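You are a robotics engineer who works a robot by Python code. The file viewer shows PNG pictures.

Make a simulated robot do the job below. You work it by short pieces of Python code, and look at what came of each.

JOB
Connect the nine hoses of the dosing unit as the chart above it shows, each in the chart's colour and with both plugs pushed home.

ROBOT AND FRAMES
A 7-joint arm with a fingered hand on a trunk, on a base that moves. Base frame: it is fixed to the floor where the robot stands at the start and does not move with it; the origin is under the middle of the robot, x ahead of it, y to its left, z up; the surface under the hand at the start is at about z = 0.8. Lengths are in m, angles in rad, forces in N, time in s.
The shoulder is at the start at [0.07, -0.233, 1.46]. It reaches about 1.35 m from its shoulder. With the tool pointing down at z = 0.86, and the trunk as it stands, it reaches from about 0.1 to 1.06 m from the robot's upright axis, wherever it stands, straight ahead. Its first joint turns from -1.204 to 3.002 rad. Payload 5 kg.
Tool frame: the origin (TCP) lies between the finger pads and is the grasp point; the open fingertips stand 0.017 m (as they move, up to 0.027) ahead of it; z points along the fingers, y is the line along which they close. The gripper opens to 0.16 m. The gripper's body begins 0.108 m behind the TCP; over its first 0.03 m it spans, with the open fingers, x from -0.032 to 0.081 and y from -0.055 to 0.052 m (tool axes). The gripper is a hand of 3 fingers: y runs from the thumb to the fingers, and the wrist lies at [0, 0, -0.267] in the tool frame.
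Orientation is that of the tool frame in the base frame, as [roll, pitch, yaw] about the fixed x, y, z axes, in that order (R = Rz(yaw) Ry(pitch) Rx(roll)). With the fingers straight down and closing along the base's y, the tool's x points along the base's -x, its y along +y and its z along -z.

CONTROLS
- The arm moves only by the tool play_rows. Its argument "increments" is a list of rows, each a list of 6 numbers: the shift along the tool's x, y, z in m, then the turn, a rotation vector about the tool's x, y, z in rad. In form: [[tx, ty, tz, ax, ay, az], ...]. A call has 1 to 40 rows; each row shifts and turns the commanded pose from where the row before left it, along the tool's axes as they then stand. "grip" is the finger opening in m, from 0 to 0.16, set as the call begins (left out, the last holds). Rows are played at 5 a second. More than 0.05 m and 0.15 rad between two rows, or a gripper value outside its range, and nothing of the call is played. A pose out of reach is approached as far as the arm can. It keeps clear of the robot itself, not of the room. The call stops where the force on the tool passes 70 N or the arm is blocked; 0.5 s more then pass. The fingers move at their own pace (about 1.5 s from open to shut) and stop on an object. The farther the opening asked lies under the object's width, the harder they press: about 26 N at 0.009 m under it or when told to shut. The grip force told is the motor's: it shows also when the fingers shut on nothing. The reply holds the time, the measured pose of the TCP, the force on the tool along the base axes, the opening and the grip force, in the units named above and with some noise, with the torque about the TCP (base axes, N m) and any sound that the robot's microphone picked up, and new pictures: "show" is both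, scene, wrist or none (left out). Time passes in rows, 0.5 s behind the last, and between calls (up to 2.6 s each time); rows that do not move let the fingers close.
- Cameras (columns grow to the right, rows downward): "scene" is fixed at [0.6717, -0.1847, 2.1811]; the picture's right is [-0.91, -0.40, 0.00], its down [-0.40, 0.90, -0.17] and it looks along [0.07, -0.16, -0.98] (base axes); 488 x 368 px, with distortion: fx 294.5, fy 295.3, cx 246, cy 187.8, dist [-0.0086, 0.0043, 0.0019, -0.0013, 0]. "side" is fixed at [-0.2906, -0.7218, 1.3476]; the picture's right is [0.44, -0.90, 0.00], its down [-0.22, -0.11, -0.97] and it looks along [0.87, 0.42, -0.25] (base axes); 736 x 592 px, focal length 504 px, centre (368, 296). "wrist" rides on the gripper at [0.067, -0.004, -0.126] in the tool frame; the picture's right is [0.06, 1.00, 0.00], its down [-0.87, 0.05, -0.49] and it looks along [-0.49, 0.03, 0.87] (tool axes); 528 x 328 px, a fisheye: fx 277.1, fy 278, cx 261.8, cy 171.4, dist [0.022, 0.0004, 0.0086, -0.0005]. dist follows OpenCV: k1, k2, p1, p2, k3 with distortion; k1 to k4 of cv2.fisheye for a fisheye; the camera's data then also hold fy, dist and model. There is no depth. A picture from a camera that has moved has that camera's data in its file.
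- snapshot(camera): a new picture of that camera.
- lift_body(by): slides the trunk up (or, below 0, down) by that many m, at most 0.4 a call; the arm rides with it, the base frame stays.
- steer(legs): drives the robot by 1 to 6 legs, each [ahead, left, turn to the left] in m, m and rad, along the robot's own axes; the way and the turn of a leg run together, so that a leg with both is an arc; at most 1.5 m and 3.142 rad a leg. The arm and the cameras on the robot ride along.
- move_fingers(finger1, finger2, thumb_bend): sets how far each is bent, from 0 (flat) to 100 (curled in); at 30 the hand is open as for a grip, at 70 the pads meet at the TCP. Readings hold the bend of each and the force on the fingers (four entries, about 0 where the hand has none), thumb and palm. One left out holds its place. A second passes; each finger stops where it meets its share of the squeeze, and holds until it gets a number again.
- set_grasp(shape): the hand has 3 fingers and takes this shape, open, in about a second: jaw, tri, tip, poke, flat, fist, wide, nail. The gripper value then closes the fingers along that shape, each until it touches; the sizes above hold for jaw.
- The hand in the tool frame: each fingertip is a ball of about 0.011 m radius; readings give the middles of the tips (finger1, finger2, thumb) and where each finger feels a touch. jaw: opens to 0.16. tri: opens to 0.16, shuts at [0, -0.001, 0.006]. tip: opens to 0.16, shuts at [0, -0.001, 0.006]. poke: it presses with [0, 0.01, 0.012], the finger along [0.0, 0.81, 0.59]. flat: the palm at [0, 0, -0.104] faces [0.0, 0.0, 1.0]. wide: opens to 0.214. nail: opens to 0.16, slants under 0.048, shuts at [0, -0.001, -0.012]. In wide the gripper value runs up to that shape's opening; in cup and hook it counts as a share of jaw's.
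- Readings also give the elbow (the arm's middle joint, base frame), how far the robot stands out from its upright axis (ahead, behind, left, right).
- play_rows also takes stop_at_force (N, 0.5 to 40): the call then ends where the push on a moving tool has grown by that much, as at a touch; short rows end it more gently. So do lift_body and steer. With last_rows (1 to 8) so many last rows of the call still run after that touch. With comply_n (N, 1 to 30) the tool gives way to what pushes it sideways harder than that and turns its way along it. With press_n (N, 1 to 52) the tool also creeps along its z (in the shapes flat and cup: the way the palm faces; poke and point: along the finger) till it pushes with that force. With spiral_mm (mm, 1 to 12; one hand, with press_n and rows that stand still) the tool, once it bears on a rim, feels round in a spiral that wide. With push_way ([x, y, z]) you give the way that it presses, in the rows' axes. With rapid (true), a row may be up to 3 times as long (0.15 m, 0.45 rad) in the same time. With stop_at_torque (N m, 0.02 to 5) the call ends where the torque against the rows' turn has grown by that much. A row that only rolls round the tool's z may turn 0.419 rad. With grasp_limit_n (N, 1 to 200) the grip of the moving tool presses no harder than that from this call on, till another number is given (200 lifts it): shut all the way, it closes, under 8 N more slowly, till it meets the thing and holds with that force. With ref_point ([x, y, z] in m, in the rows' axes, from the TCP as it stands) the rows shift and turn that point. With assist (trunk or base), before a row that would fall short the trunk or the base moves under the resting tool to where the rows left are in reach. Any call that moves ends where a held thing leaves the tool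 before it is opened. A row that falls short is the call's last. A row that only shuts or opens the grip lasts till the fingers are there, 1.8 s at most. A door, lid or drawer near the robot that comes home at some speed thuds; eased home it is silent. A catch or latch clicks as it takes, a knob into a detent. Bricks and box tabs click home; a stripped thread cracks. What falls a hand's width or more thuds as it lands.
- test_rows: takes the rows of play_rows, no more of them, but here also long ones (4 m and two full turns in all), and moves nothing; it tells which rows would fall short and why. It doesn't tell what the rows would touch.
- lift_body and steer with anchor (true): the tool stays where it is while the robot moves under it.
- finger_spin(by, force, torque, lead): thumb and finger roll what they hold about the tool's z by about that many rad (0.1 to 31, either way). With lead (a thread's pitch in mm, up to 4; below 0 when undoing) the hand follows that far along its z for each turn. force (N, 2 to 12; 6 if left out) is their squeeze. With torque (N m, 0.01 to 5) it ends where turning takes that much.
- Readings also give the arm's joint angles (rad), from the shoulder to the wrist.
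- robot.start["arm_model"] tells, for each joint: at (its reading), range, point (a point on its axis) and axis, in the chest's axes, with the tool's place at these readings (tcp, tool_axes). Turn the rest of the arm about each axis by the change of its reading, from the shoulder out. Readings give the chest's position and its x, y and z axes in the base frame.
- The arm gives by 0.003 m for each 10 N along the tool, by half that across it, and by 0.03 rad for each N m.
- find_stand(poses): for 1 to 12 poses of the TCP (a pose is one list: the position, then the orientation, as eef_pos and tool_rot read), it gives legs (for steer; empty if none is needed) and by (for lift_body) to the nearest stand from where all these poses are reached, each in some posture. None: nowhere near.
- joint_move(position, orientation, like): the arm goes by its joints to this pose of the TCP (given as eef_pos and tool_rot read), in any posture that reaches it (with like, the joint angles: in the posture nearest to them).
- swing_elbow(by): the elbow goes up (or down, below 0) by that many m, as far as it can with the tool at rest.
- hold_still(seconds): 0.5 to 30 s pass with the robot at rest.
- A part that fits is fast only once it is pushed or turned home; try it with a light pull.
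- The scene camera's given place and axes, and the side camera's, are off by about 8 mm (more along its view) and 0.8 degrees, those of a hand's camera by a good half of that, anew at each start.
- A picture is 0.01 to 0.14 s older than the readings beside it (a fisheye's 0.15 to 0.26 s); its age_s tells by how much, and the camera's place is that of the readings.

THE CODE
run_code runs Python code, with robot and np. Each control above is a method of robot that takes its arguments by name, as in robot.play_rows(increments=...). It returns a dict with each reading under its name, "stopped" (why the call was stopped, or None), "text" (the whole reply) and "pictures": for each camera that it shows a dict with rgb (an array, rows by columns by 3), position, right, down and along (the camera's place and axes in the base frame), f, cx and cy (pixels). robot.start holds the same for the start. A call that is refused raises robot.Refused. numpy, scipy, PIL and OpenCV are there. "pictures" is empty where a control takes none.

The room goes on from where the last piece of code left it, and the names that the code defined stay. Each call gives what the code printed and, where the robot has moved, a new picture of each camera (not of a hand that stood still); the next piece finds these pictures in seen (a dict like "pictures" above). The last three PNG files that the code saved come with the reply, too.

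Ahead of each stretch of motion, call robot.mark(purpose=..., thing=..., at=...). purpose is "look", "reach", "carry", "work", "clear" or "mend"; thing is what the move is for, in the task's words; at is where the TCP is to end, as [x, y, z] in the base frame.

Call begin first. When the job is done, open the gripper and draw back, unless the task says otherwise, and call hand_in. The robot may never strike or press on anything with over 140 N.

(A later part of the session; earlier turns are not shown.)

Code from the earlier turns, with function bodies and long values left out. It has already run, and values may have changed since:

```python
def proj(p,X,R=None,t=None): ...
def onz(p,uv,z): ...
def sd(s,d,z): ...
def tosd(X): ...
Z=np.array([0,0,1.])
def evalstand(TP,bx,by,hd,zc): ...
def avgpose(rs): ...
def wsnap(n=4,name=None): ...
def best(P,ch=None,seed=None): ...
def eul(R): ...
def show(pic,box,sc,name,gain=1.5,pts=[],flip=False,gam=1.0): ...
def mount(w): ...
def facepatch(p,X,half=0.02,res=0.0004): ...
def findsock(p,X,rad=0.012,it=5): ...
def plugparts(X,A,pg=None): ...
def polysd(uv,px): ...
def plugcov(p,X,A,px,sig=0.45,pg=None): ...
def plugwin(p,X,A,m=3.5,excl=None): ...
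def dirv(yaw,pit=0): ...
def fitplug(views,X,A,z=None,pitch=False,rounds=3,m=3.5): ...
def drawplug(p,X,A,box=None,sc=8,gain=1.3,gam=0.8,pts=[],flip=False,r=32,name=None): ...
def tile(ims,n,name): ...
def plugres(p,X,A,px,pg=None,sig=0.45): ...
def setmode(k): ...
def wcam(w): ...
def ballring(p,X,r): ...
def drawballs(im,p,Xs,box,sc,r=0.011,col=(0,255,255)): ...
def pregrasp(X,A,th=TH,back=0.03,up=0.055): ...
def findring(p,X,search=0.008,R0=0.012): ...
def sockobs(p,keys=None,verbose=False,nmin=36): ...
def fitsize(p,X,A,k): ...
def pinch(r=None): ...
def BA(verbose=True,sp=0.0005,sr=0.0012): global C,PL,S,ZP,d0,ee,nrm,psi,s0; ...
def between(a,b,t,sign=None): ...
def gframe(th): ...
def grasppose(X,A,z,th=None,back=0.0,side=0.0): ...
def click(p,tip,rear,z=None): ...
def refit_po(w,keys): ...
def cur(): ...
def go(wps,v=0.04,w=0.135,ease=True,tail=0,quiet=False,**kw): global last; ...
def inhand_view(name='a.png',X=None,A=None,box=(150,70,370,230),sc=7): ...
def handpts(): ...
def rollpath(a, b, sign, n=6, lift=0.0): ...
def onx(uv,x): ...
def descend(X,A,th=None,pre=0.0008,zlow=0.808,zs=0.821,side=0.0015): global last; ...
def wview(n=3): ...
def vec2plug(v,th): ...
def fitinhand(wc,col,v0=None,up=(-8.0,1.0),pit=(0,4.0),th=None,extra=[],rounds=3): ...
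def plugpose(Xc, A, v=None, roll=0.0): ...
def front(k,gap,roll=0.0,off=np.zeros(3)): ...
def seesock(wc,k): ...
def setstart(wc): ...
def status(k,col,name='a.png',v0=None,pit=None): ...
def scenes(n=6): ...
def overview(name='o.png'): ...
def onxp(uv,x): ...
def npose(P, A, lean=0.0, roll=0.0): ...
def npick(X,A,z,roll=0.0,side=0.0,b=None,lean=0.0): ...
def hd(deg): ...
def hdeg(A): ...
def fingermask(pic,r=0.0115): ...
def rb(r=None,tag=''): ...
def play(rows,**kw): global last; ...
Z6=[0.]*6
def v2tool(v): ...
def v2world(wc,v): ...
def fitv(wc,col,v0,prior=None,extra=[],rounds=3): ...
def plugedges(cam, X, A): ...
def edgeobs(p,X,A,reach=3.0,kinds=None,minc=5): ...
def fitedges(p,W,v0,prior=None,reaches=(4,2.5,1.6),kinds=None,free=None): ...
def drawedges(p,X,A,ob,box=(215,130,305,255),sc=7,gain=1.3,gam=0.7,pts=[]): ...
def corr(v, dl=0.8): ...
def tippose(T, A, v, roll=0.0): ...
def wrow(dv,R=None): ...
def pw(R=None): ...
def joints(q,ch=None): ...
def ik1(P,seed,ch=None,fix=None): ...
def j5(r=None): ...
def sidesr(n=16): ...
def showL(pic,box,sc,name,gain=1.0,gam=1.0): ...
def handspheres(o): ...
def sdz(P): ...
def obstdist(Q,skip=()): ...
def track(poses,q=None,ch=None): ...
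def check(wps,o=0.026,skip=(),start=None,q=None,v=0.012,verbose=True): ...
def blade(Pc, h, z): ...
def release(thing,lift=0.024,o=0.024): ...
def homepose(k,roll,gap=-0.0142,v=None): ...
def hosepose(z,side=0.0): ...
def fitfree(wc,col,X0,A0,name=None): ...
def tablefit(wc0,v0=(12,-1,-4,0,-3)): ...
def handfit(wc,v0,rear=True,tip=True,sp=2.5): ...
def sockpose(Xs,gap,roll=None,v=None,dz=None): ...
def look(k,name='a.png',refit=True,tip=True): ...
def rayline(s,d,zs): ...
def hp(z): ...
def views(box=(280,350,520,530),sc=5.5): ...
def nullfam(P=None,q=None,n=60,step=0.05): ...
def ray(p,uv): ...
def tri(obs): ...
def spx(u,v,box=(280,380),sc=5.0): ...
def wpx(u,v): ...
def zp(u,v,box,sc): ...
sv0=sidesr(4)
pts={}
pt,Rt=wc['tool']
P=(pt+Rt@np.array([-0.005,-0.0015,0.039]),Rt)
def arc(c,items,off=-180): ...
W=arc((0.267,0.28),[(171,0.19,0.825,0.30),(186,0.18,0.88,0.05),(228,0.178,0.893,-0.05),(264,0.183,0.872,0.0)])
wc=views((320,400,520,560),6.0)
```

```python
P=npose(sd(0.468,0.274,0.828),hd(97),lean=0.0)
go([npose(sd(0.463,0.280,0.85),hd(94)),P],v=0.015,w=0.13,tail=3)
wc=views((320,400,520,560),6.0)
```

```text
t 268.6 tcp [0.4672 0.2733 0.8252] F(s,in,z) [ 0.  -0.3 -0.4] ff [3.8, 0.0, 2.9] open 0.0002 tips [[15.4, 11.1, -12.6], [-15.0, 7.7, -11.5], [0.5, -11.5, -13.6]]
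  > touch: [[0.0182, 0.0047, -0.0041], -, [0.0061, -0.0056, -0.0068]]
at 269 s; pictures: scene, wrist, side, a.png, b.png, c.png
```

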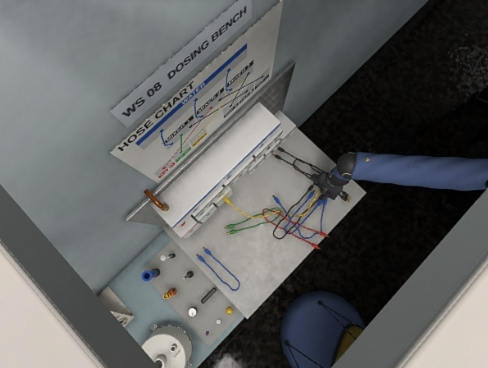

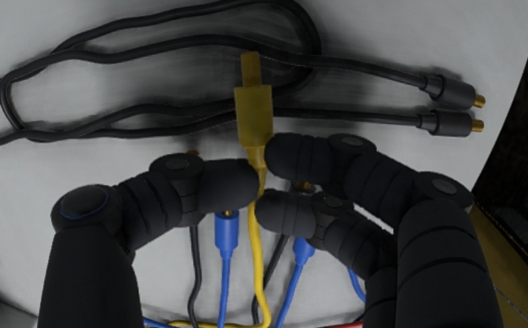

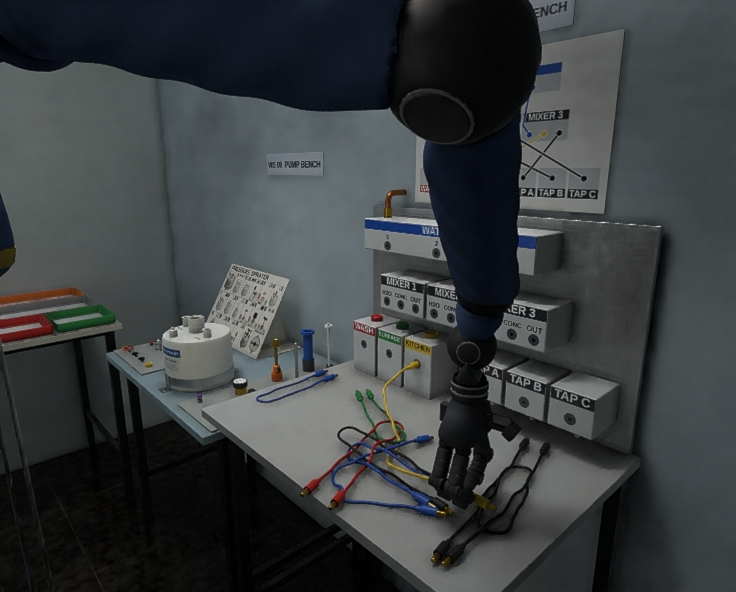

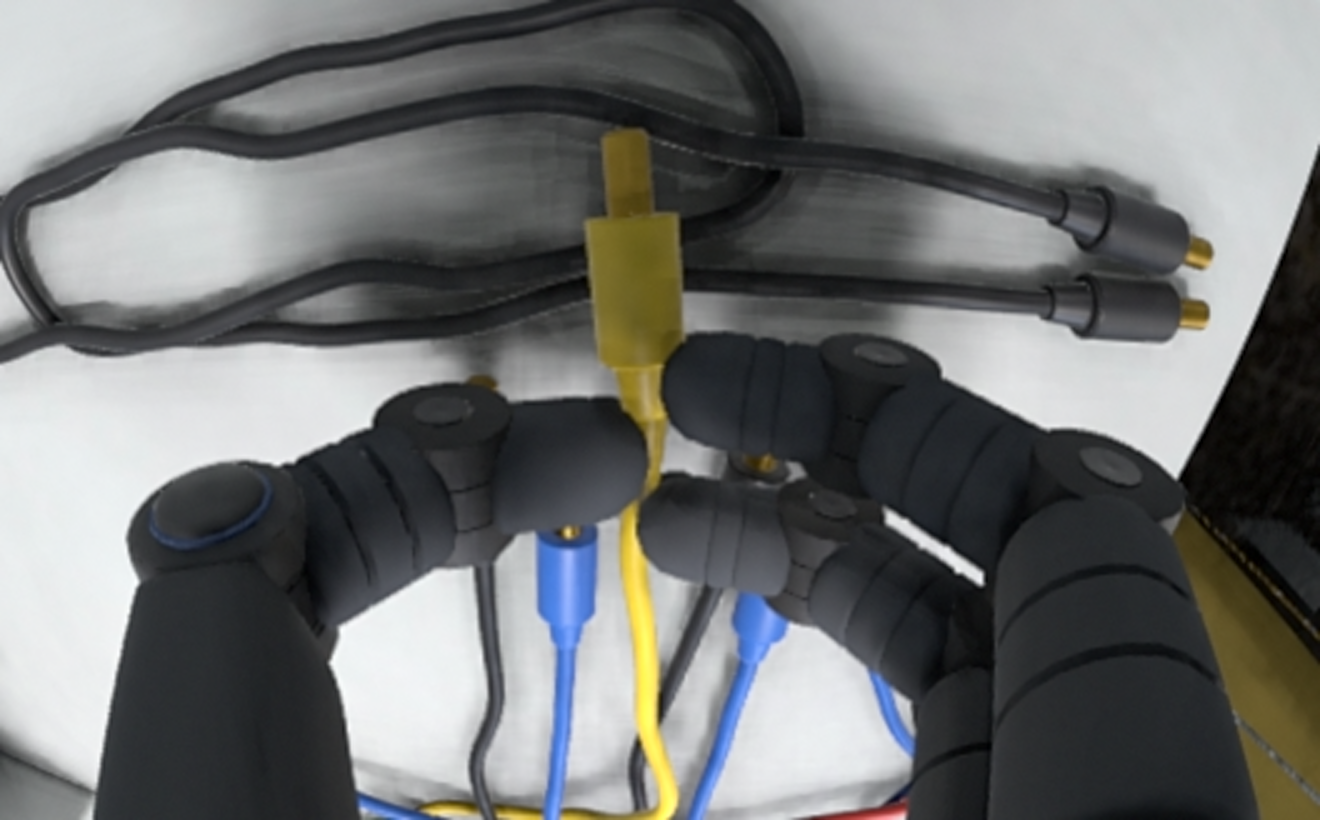

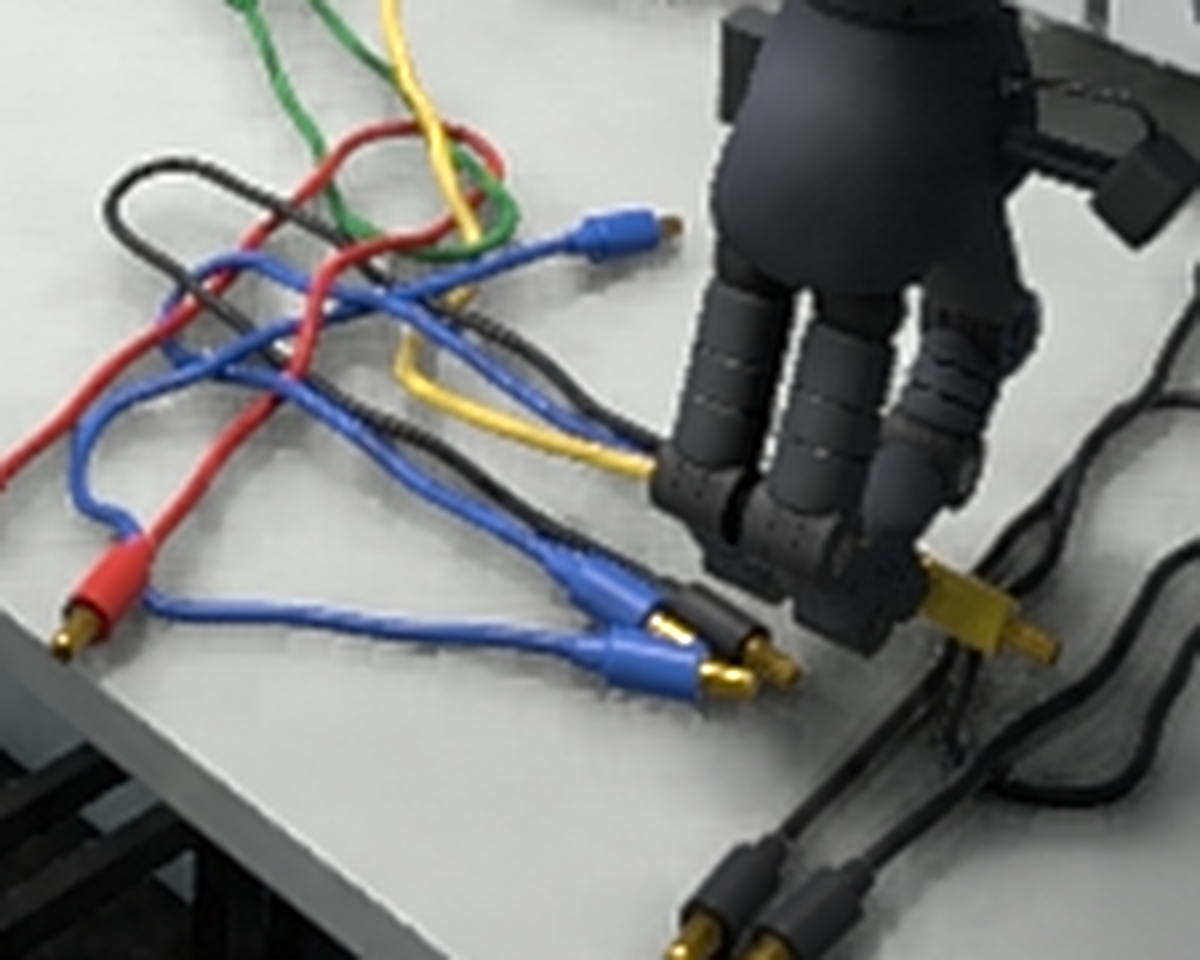

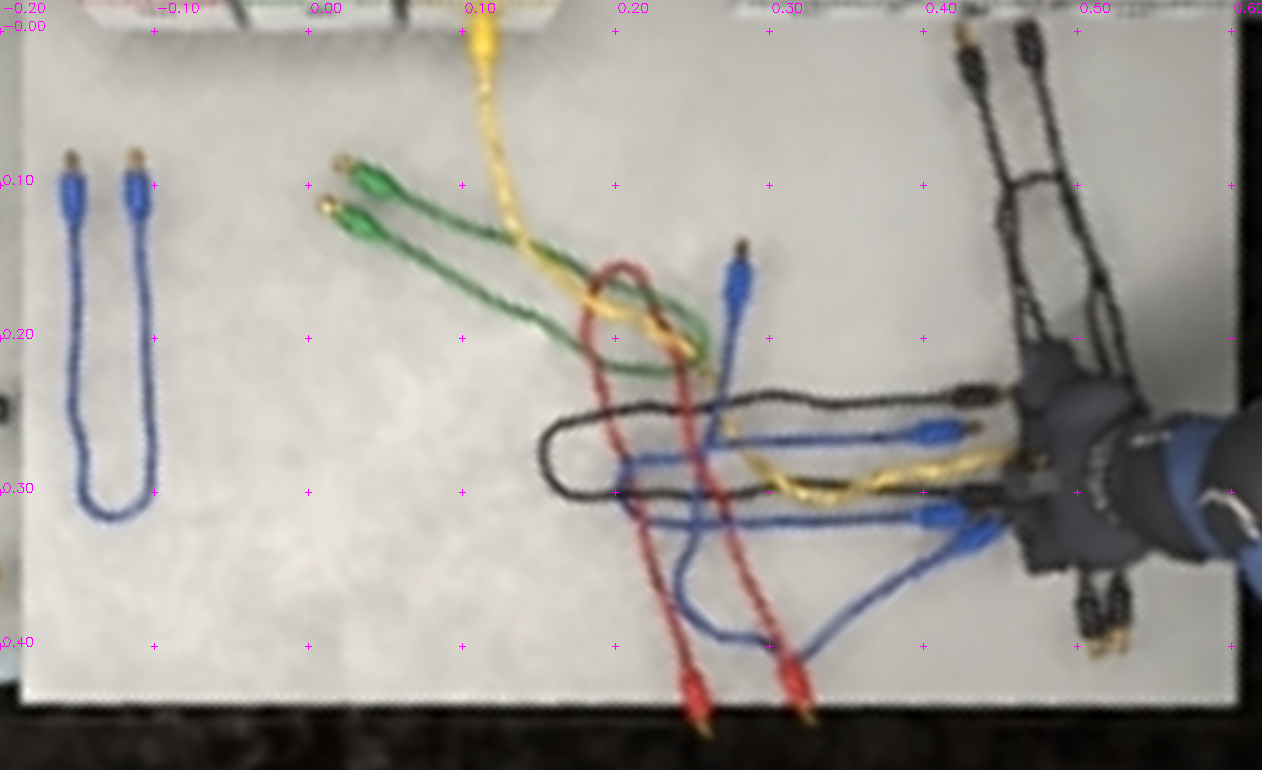

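```python
go([npose(sd(0.479,0.272,0.821),hd(95))],v=0.008,tail=0)
robot.mark(purpose='clear',thing='yellow hose end',at=[float(v) for v in sd(0.475,0.273,0.86)])
play([Z6,Z6,wrow(Z*0.012),wrow(Z*0.02)],grip=0.02)
P=npose(sd(0.345,0.320,0.862),hd(90))
robot.mark(purpose='reach',thing='blue hose B2',at=[float(v) for v in sd(0.345,0.32,0.805)])
go([npose(sd(0.44,0.285,0.872),hd(93)),P],v=0.03,tail=3)
wc=views((320,400,520,560),6.0)
```

```text
t 269.7 tcp [0.4804 0.2731 0.8212] F(s,in,z) [-0.3  0.1 -0.1] ff [3.9, 0.1, 3.0] open 0.0002 tips [[15.4, 11.1, -12.6], [-15.0, 7.7, -11.5], [0.5, -11.5, -13.6]]
  > touch: [[0.0183, 0.0056, -0.0043], -, [0.0059, -0.0053, -0.0067]]
 t 271.6 tcp [0.4795 0.2729 0.8545] F(s,in,z) [-0.7 -0.6 -0.1] ff [0.0, 0.0, 0.0] open 0.0198 tips [[15.4, 19.5, -12.7], [-14.8, 20.8, -11.8], [-0.4, -22.4, -13.2]]
 t 273.8 tcp [0.3435 0.319  0.8598] F(s,in,z) [-0.1 -0.  -0.3] ff [0.0, 0.0, 0.0] open 0.0198 tips [[15.4, 19.5, -12.7], [-14.8, 20.8, -11.8], [-0.4, -22.4, -13.2]]
at 274 s; pictures: scene, wrist, side, a.png, b.png, c.png
```

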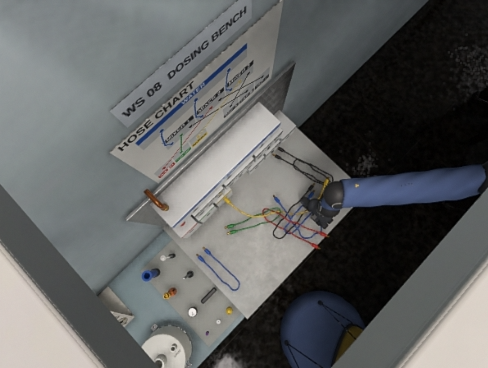

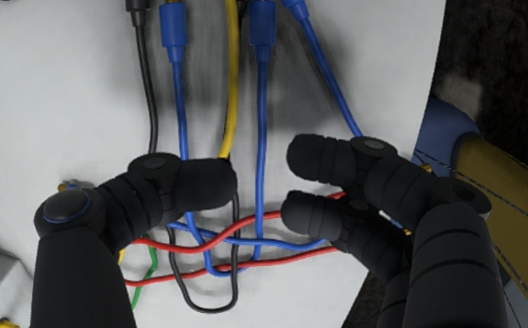

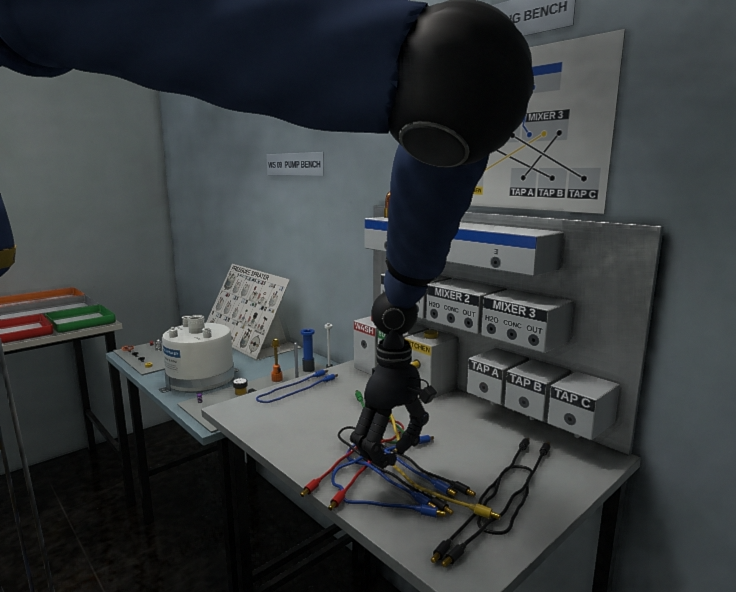

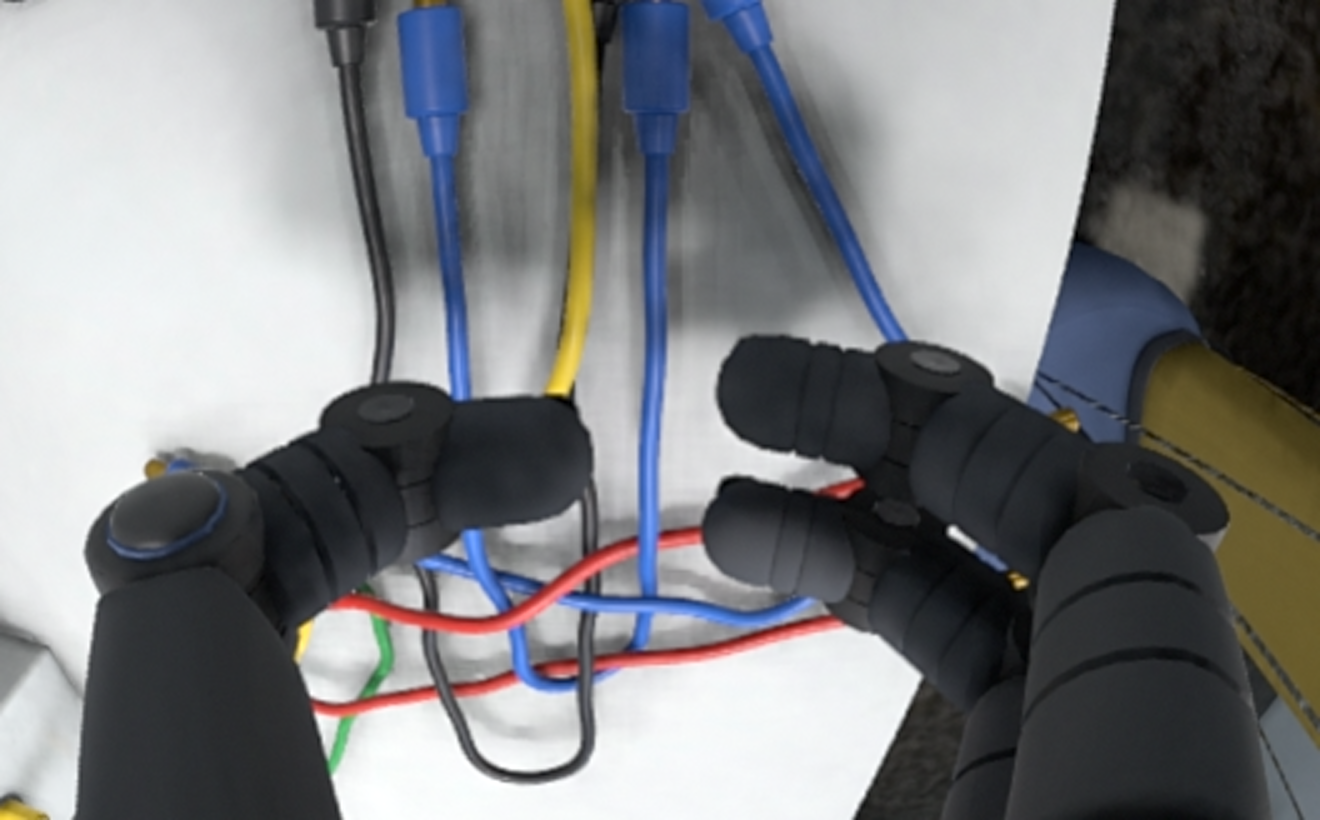

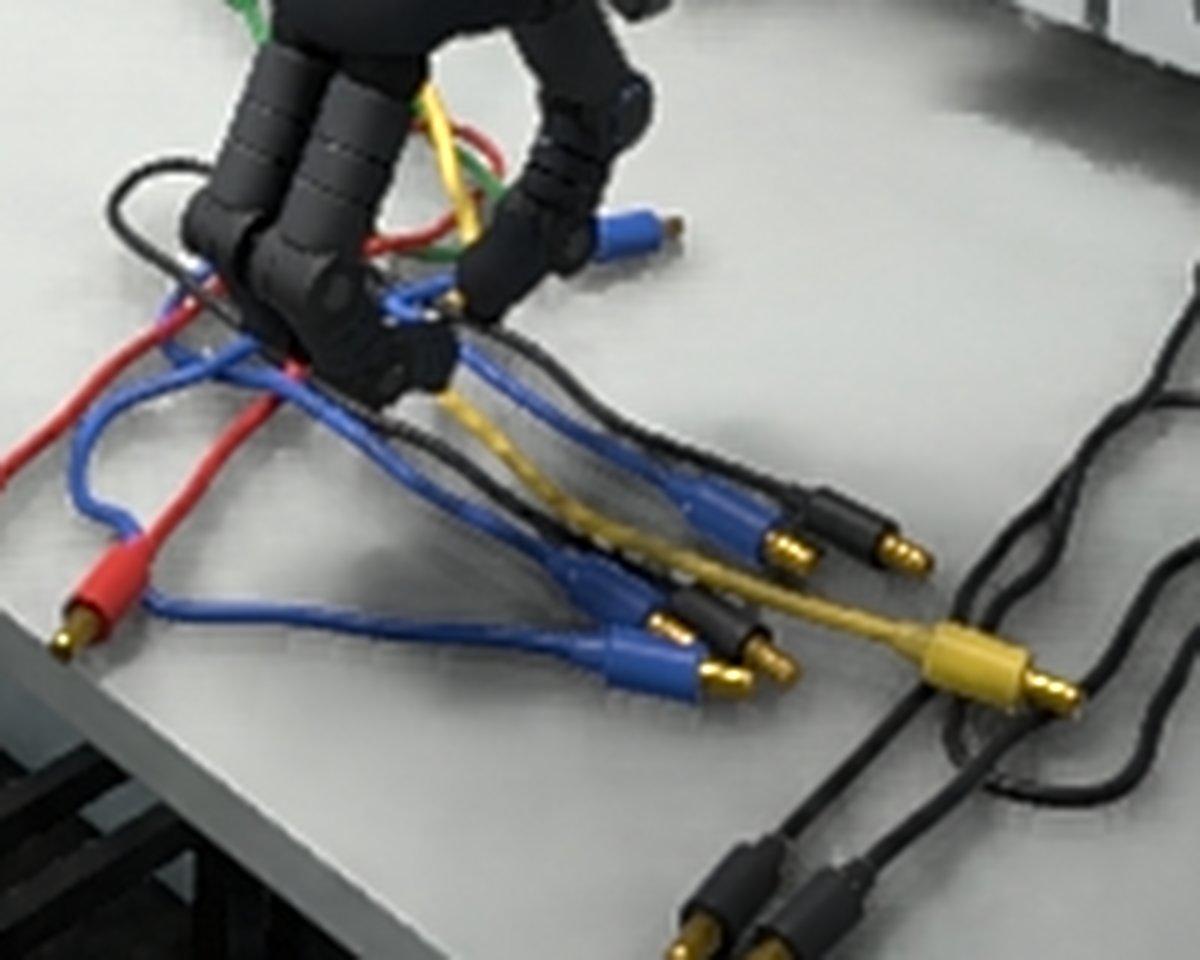

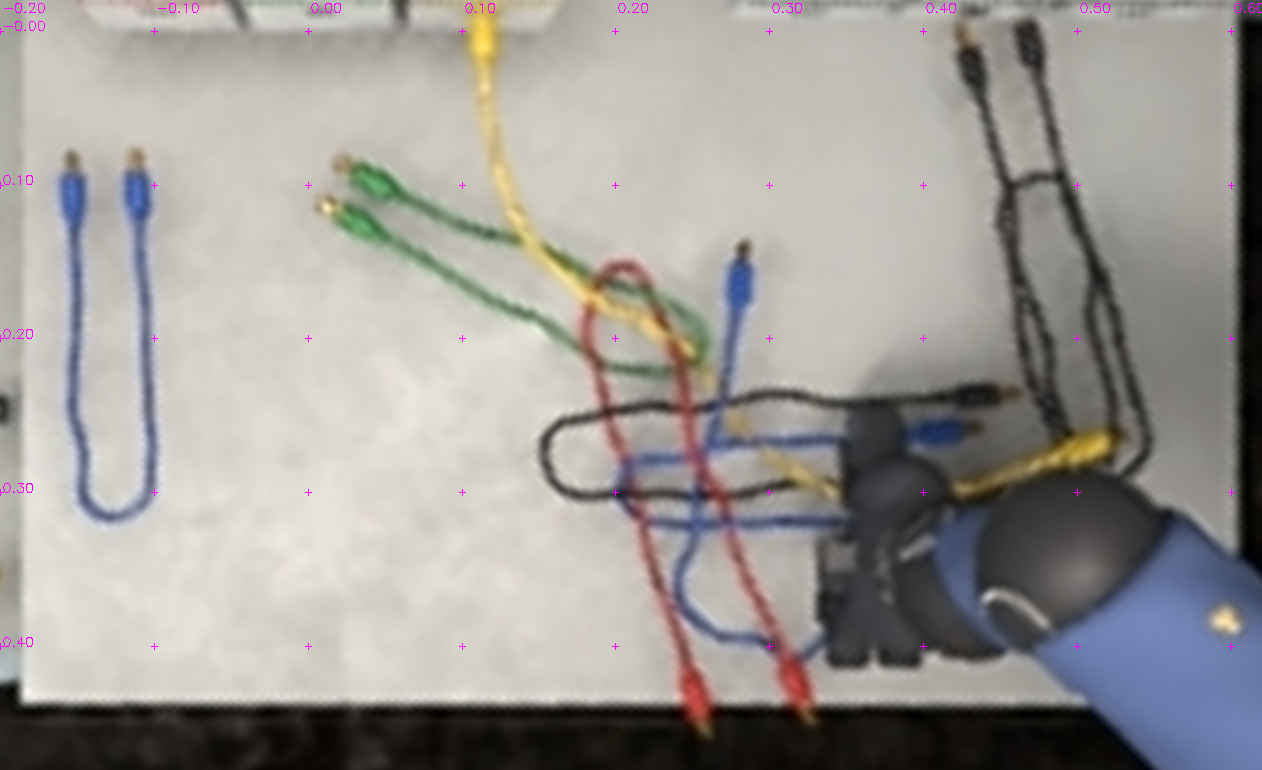

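```python
sv=sidesr(6)
def curve3(pa,ptsa,pb,ptsb):
    # for each point of picture b, the 3D point on its ray that falls on the polyline in picture a
    ptsa=np.array(ptsa,float); out=[]
    dense=np.vstack([np.linspace(a,b,30) for a,b in zip(ptsa,ptsa[1:])])
    for uv in ptsb:
        zs=np.arange(0.795,0.86,0.0003); X=np.array([onz(pb,uv,z) for z in zs]); U=proj(pa,X)
        dd=np.linalg.norm(U[:,None]-dense[None],axis=2).min(1); i=dd.argmin(); out.append(X[i]); print(tosd(X[i]).round(4),round(dd[i],2))
    return np.array(out)
wB=[wpx(*u) for u in [(655,150),(655,300),(651,420),(648,540),(646,600)]]
_=curve3(wc,wB,sv,[zp(*u,(320,400),6) for u in [(290,385),(340,415),(380,452),(420,488),(470,515),(550,560)]])
print('yellow'); wY=[wpx(*u) for u in [(580,0),(584,150),(581,280),(562,390)]]
_=curve3(wc,wY,sv,[zp(*u,(320,400),6) for u in [(480,425),(520,468),(570,510),(640,548)]])
print([tosd(onz(wc,wpx(*u),0.806)).round(4) for u in [(587,480),(590,560),(565,300)]])
```

```text
[0.2838 0.323  0.8202] 0.28
[0.3059 0.3223 0.8199] 0.38
[0.3236 0.3223 0.8157] 0.75
[0.3401 0.3214 0.8112] 0.19
[0.3602 0.3205 0.8118] 0.7
[0.391  0.3191 0.8121] 0.19
yellow
[0.3452 0.3012 0.8262] 0.61
[0.3639 0.3033 0.8217] 0.18
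[0.3836 0.3027 0.8172] 0.23
[0.41   0.3018 0.8178] 0.52
[array([0.2931, 0.3039, 0.806 ]), array([0.2614, 0.3049, 0.806 ]), array([0.3498, 0.2974, 0.806 ])]
at 274 s; pictures: none, as the robot has not moved
```

```python
setstart(wc); P=npose(sd(0.323,0.3222,0.811),hd(90),lean=0.12)
go([npose(sd(0.326,0.3222,0.835),hd(90),lean=0.08),P],v=0.015,tail=1,grip=0.015,stop_at_force=5)
play([Z6]*1,grip=0.0,grasp_limit_n=10); play([Z6]*2)
wc=wview(); show(wc,(100,0,428,300),4,'a.png',1.2,gam=0.8)
```

```text
t 276.7 tcp [0.3247 0.3212 0.8106] F(s,in,z) [ 0.1 -0.6 -0.5] ff [0.0, 0.0, 0.1] open 0.0146 tips [[14.6, 18.1, -12.0], [-14.8, 17.9, -12.6], [-0.5, -19.3, -12.8]]
 t 278.1 tcp [0.3248 0.3212 0.8107] F(s,in,z) [-0.   0.   0.4] ff [0.0, 0.0, 0.0] open 0.0 tips [[15.8, 6.7, -9.8], [-15.4, 6.8, -10.2], [0.1, -12.3, -10.5]]
 t 278.8 tcp [0.3247 0.3211 0.8106] F(s,in,z) [-0.   0.  -0.1] ff [0.0, 0.1, 0.0] open 0.0 tips [[15.8, 6.7, -9.8], [-15.4, 6.8, -10.2], [0.6, -10.7, -11.6]]
at 279 s; pictures: scene, wrist, side, a.png
```

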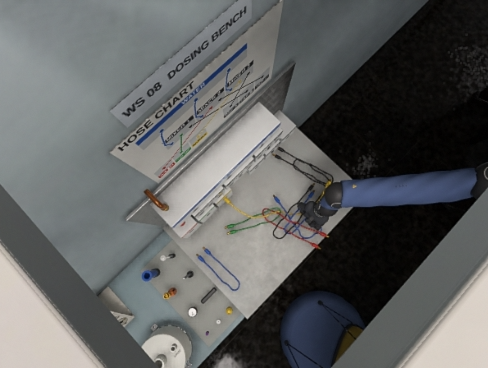

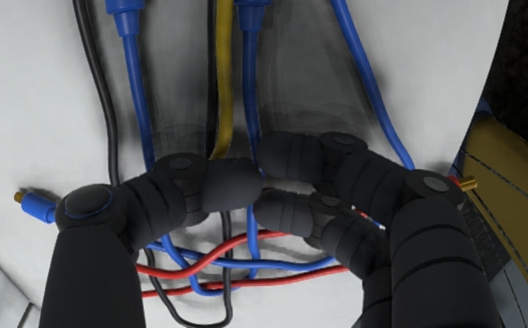

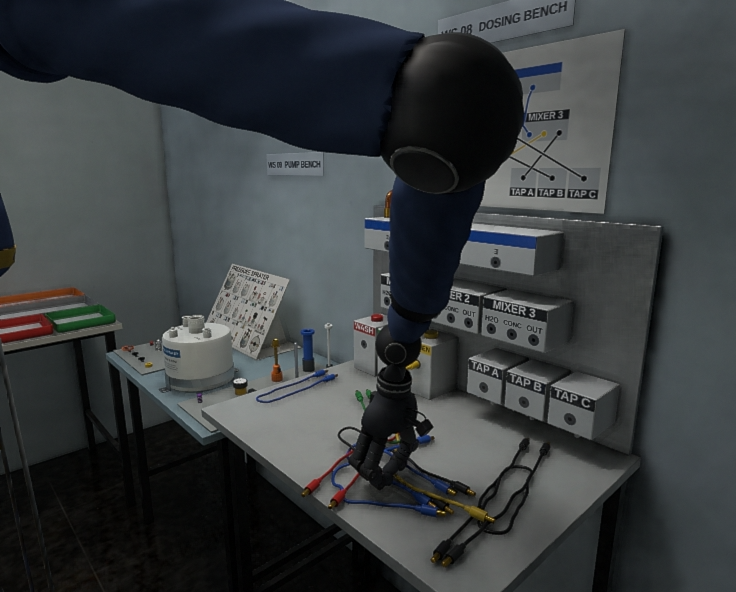

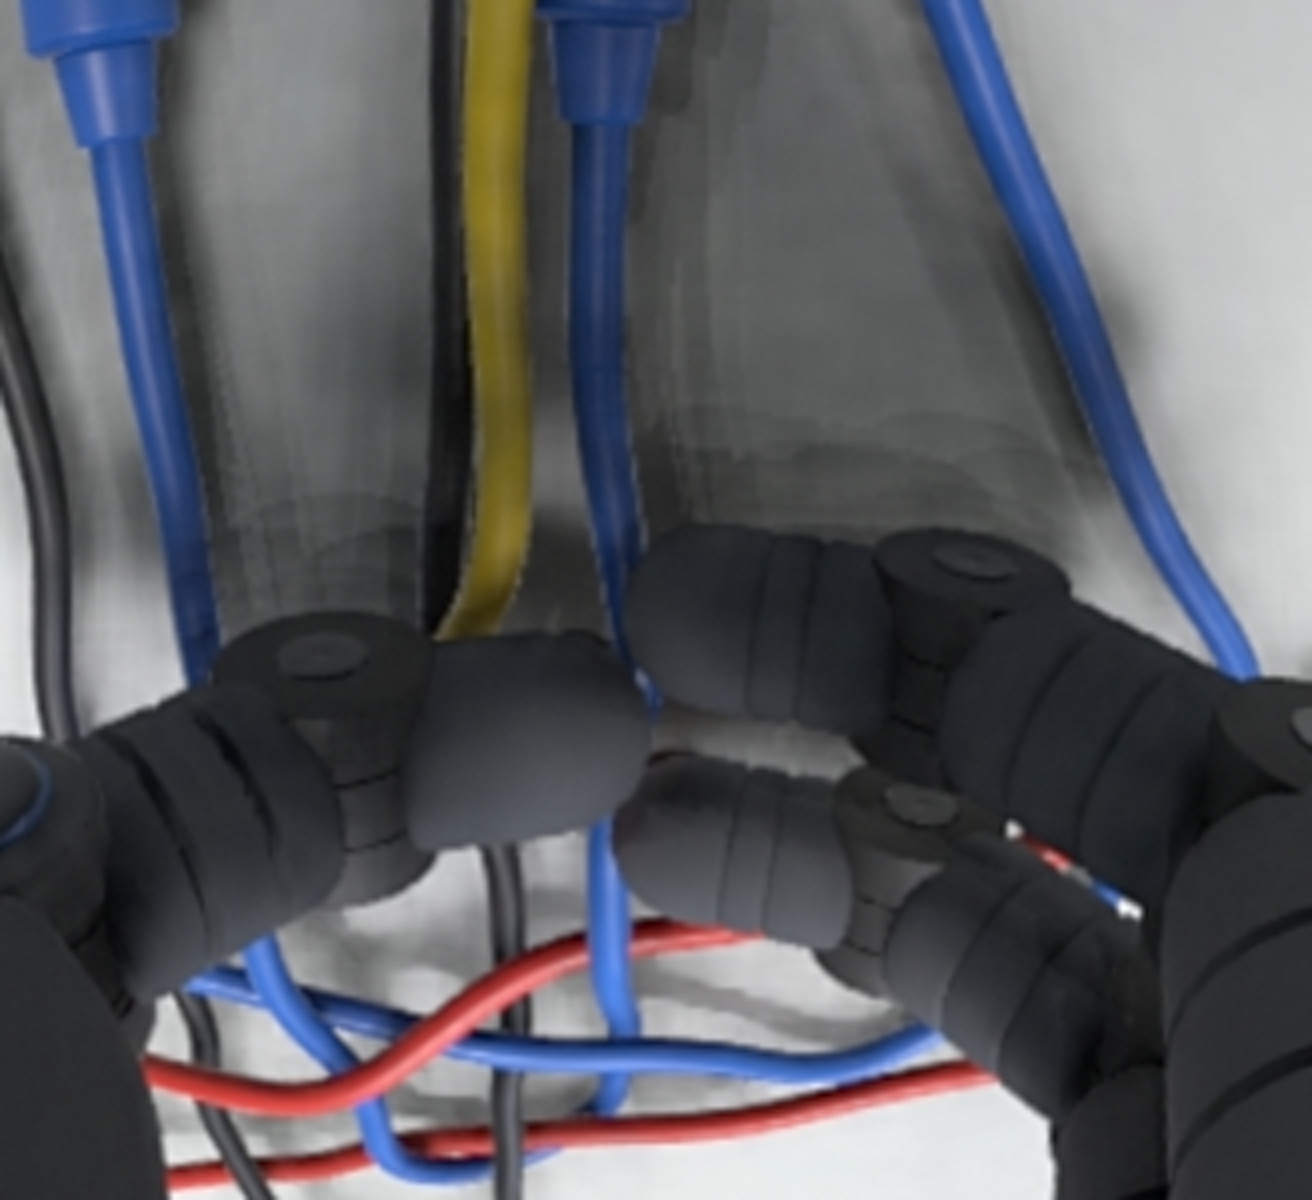

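```python
robot.mark(purpose='carry',thing='blue hose end (swing it over the red plug)',at=[float(v) for v in sd(0.265,0.395,0.825)])
W=[npose(sd(0.322,0.3235,0.832),hd(89),lean=-0.1),npose(sd(0.309,0.332,0.858),hd(83),lean=-0.4)]
check(W,o=0)
go(W,v=0.014,w=0.13,tail=3)
wc=views((300,380,520,560),5.5)
```

```text
6 steps; {'table': (20, 'thumb', 0)} q end [ 0.71  1.08 -1.21  1.8  -1.66 -0.61 -0.28] min margin j5 -0.20 j5 [0.196 0.266 1.181]
 t 281.3 tcp [0.309  0.3326 0.8589] F(s,in,z) [-0.1 -0.3 -0.5] ff [0.0, 0.0, 0.0] open 0.0 tips [[14.5, 6.3, -10.6], [-15.4, 6.8, -10.2], [1.0, -10.1, -12.4]]
at 282 s; pictures: scene, wrist, side, a.png, b.png, c.png
```

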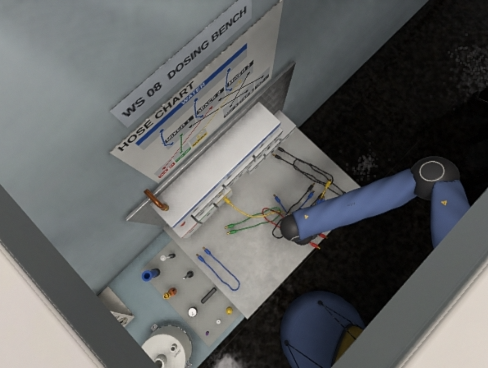

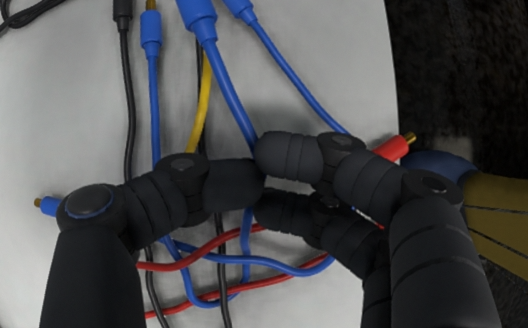

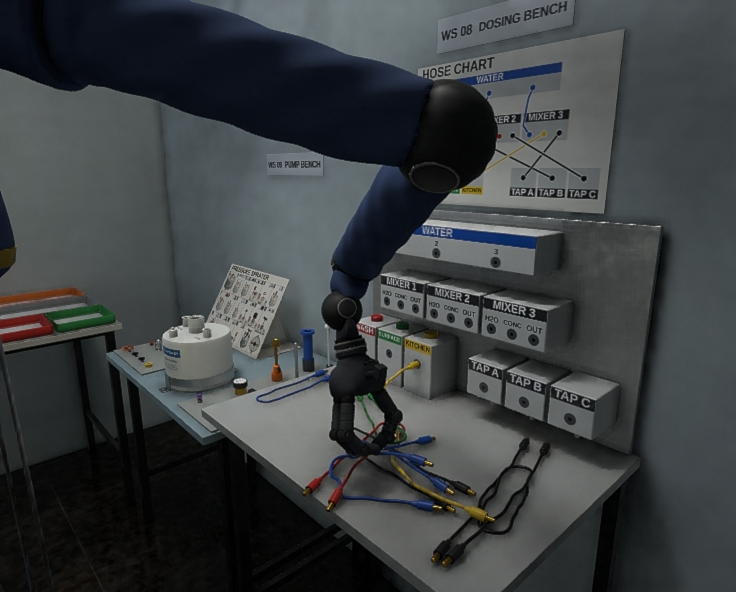

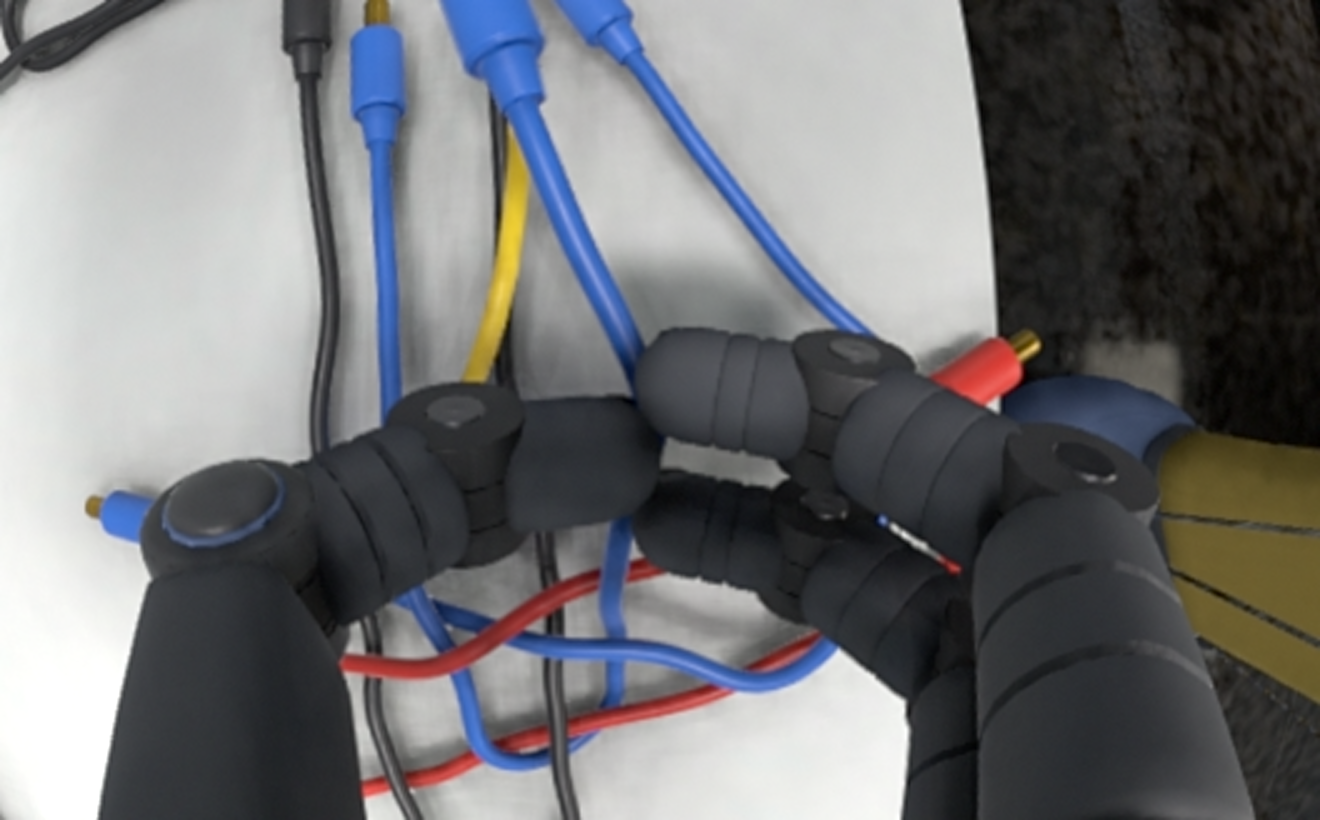

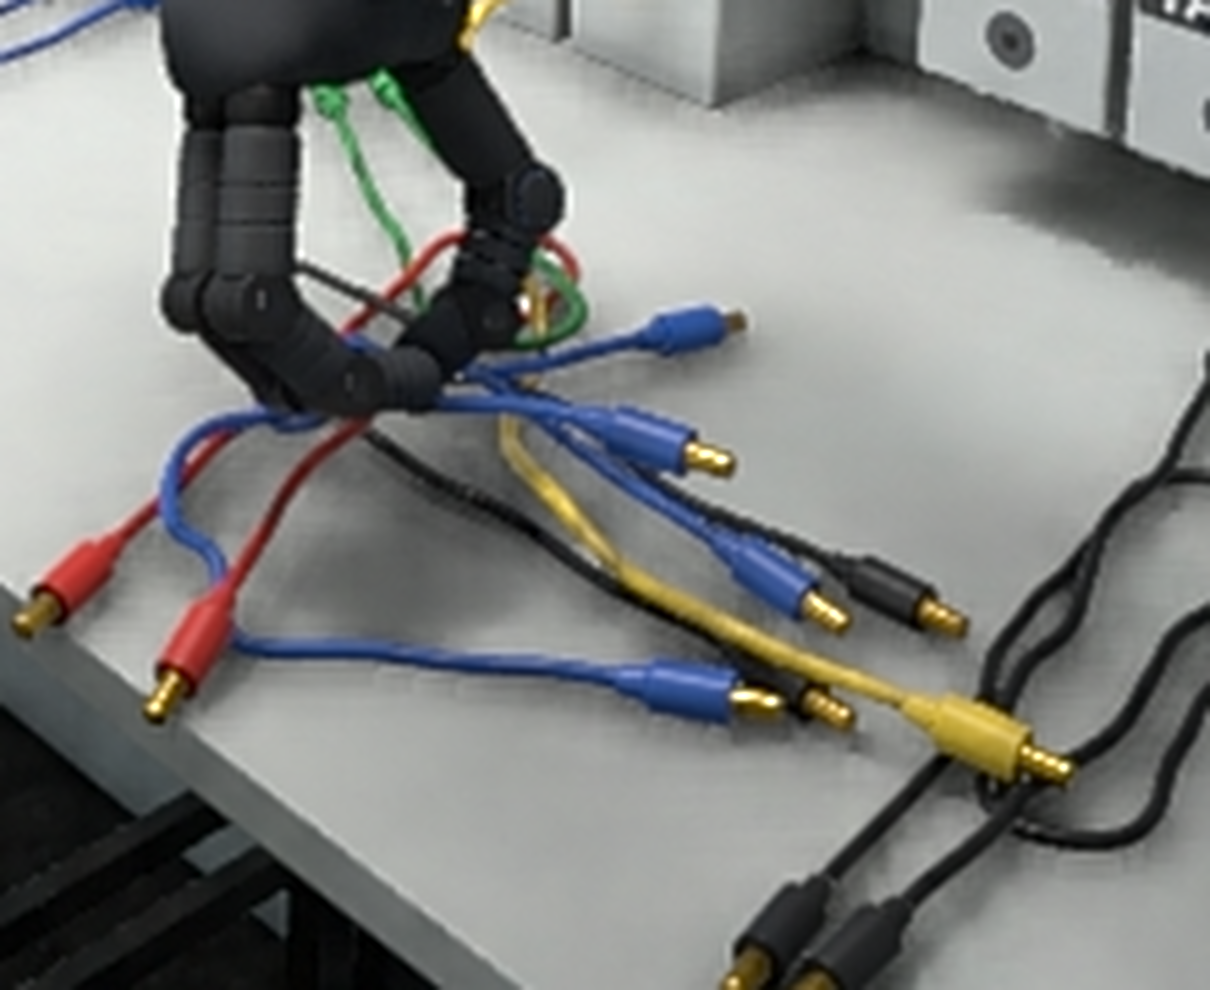

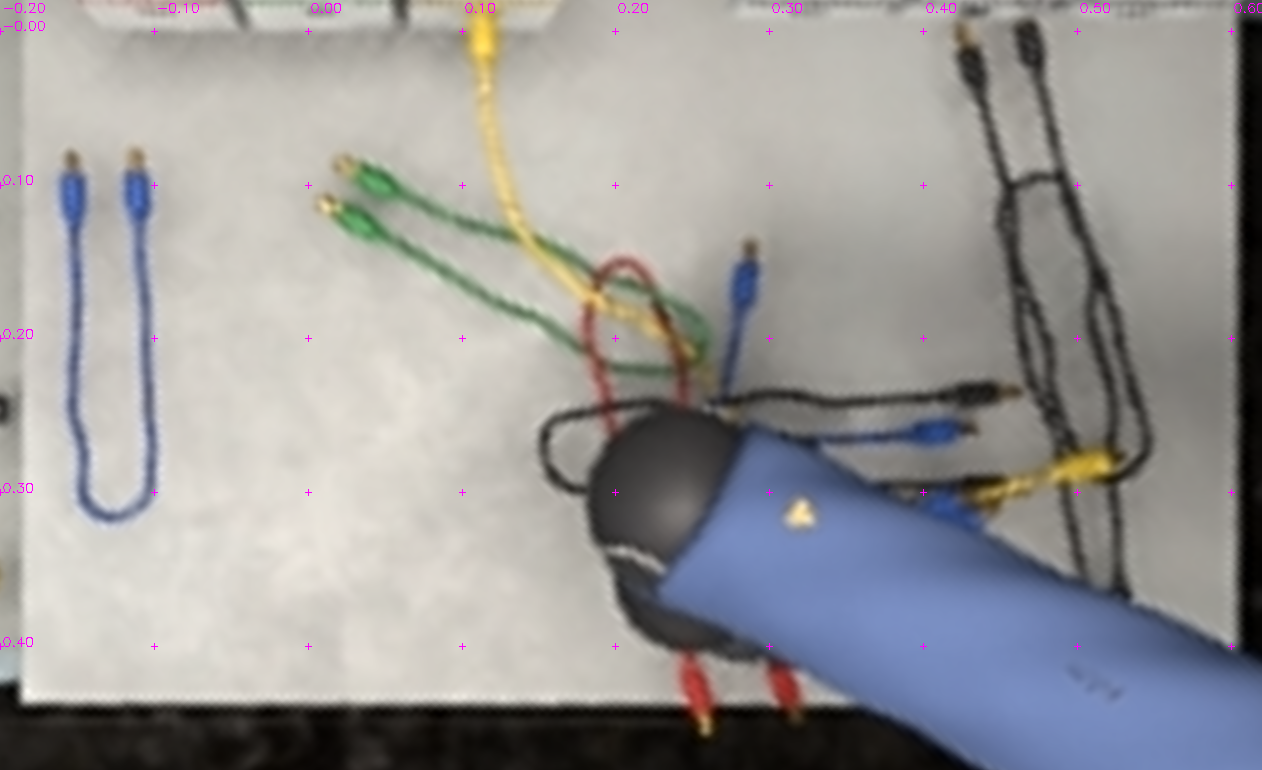

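```python
W=arc((0.25,0.324),[(226,0.060,0.862,-0.35,36),(188,0.062,0.858,-0.28,-10)])
check(W,o=0)
go(W,v=0.014,w=0.13,tail=3)
wc=views((270,380,490,560),5.5)
```

```text
17 steps; {} q end [ 0.91  1.24 -1.5   1.84 -1.21 -0.09  1.08] min margin j5 -0.01 j5 [0.281 0.281 1.202]
 t 285.4 tcp [0.2578 0.3842 0.8579] F(s,in,z) [-0.1  0.1 -0.9] ff [0.1, 0.0, 0.0] open 0.0 tips [[15.4, 2.4, -13.1], [-15.6, 6.8, -11.3], [-0.5, -8.3, -12.9]]
at 293 s; pictures: scene, wrist, side, a.png, b.png, c.png
```

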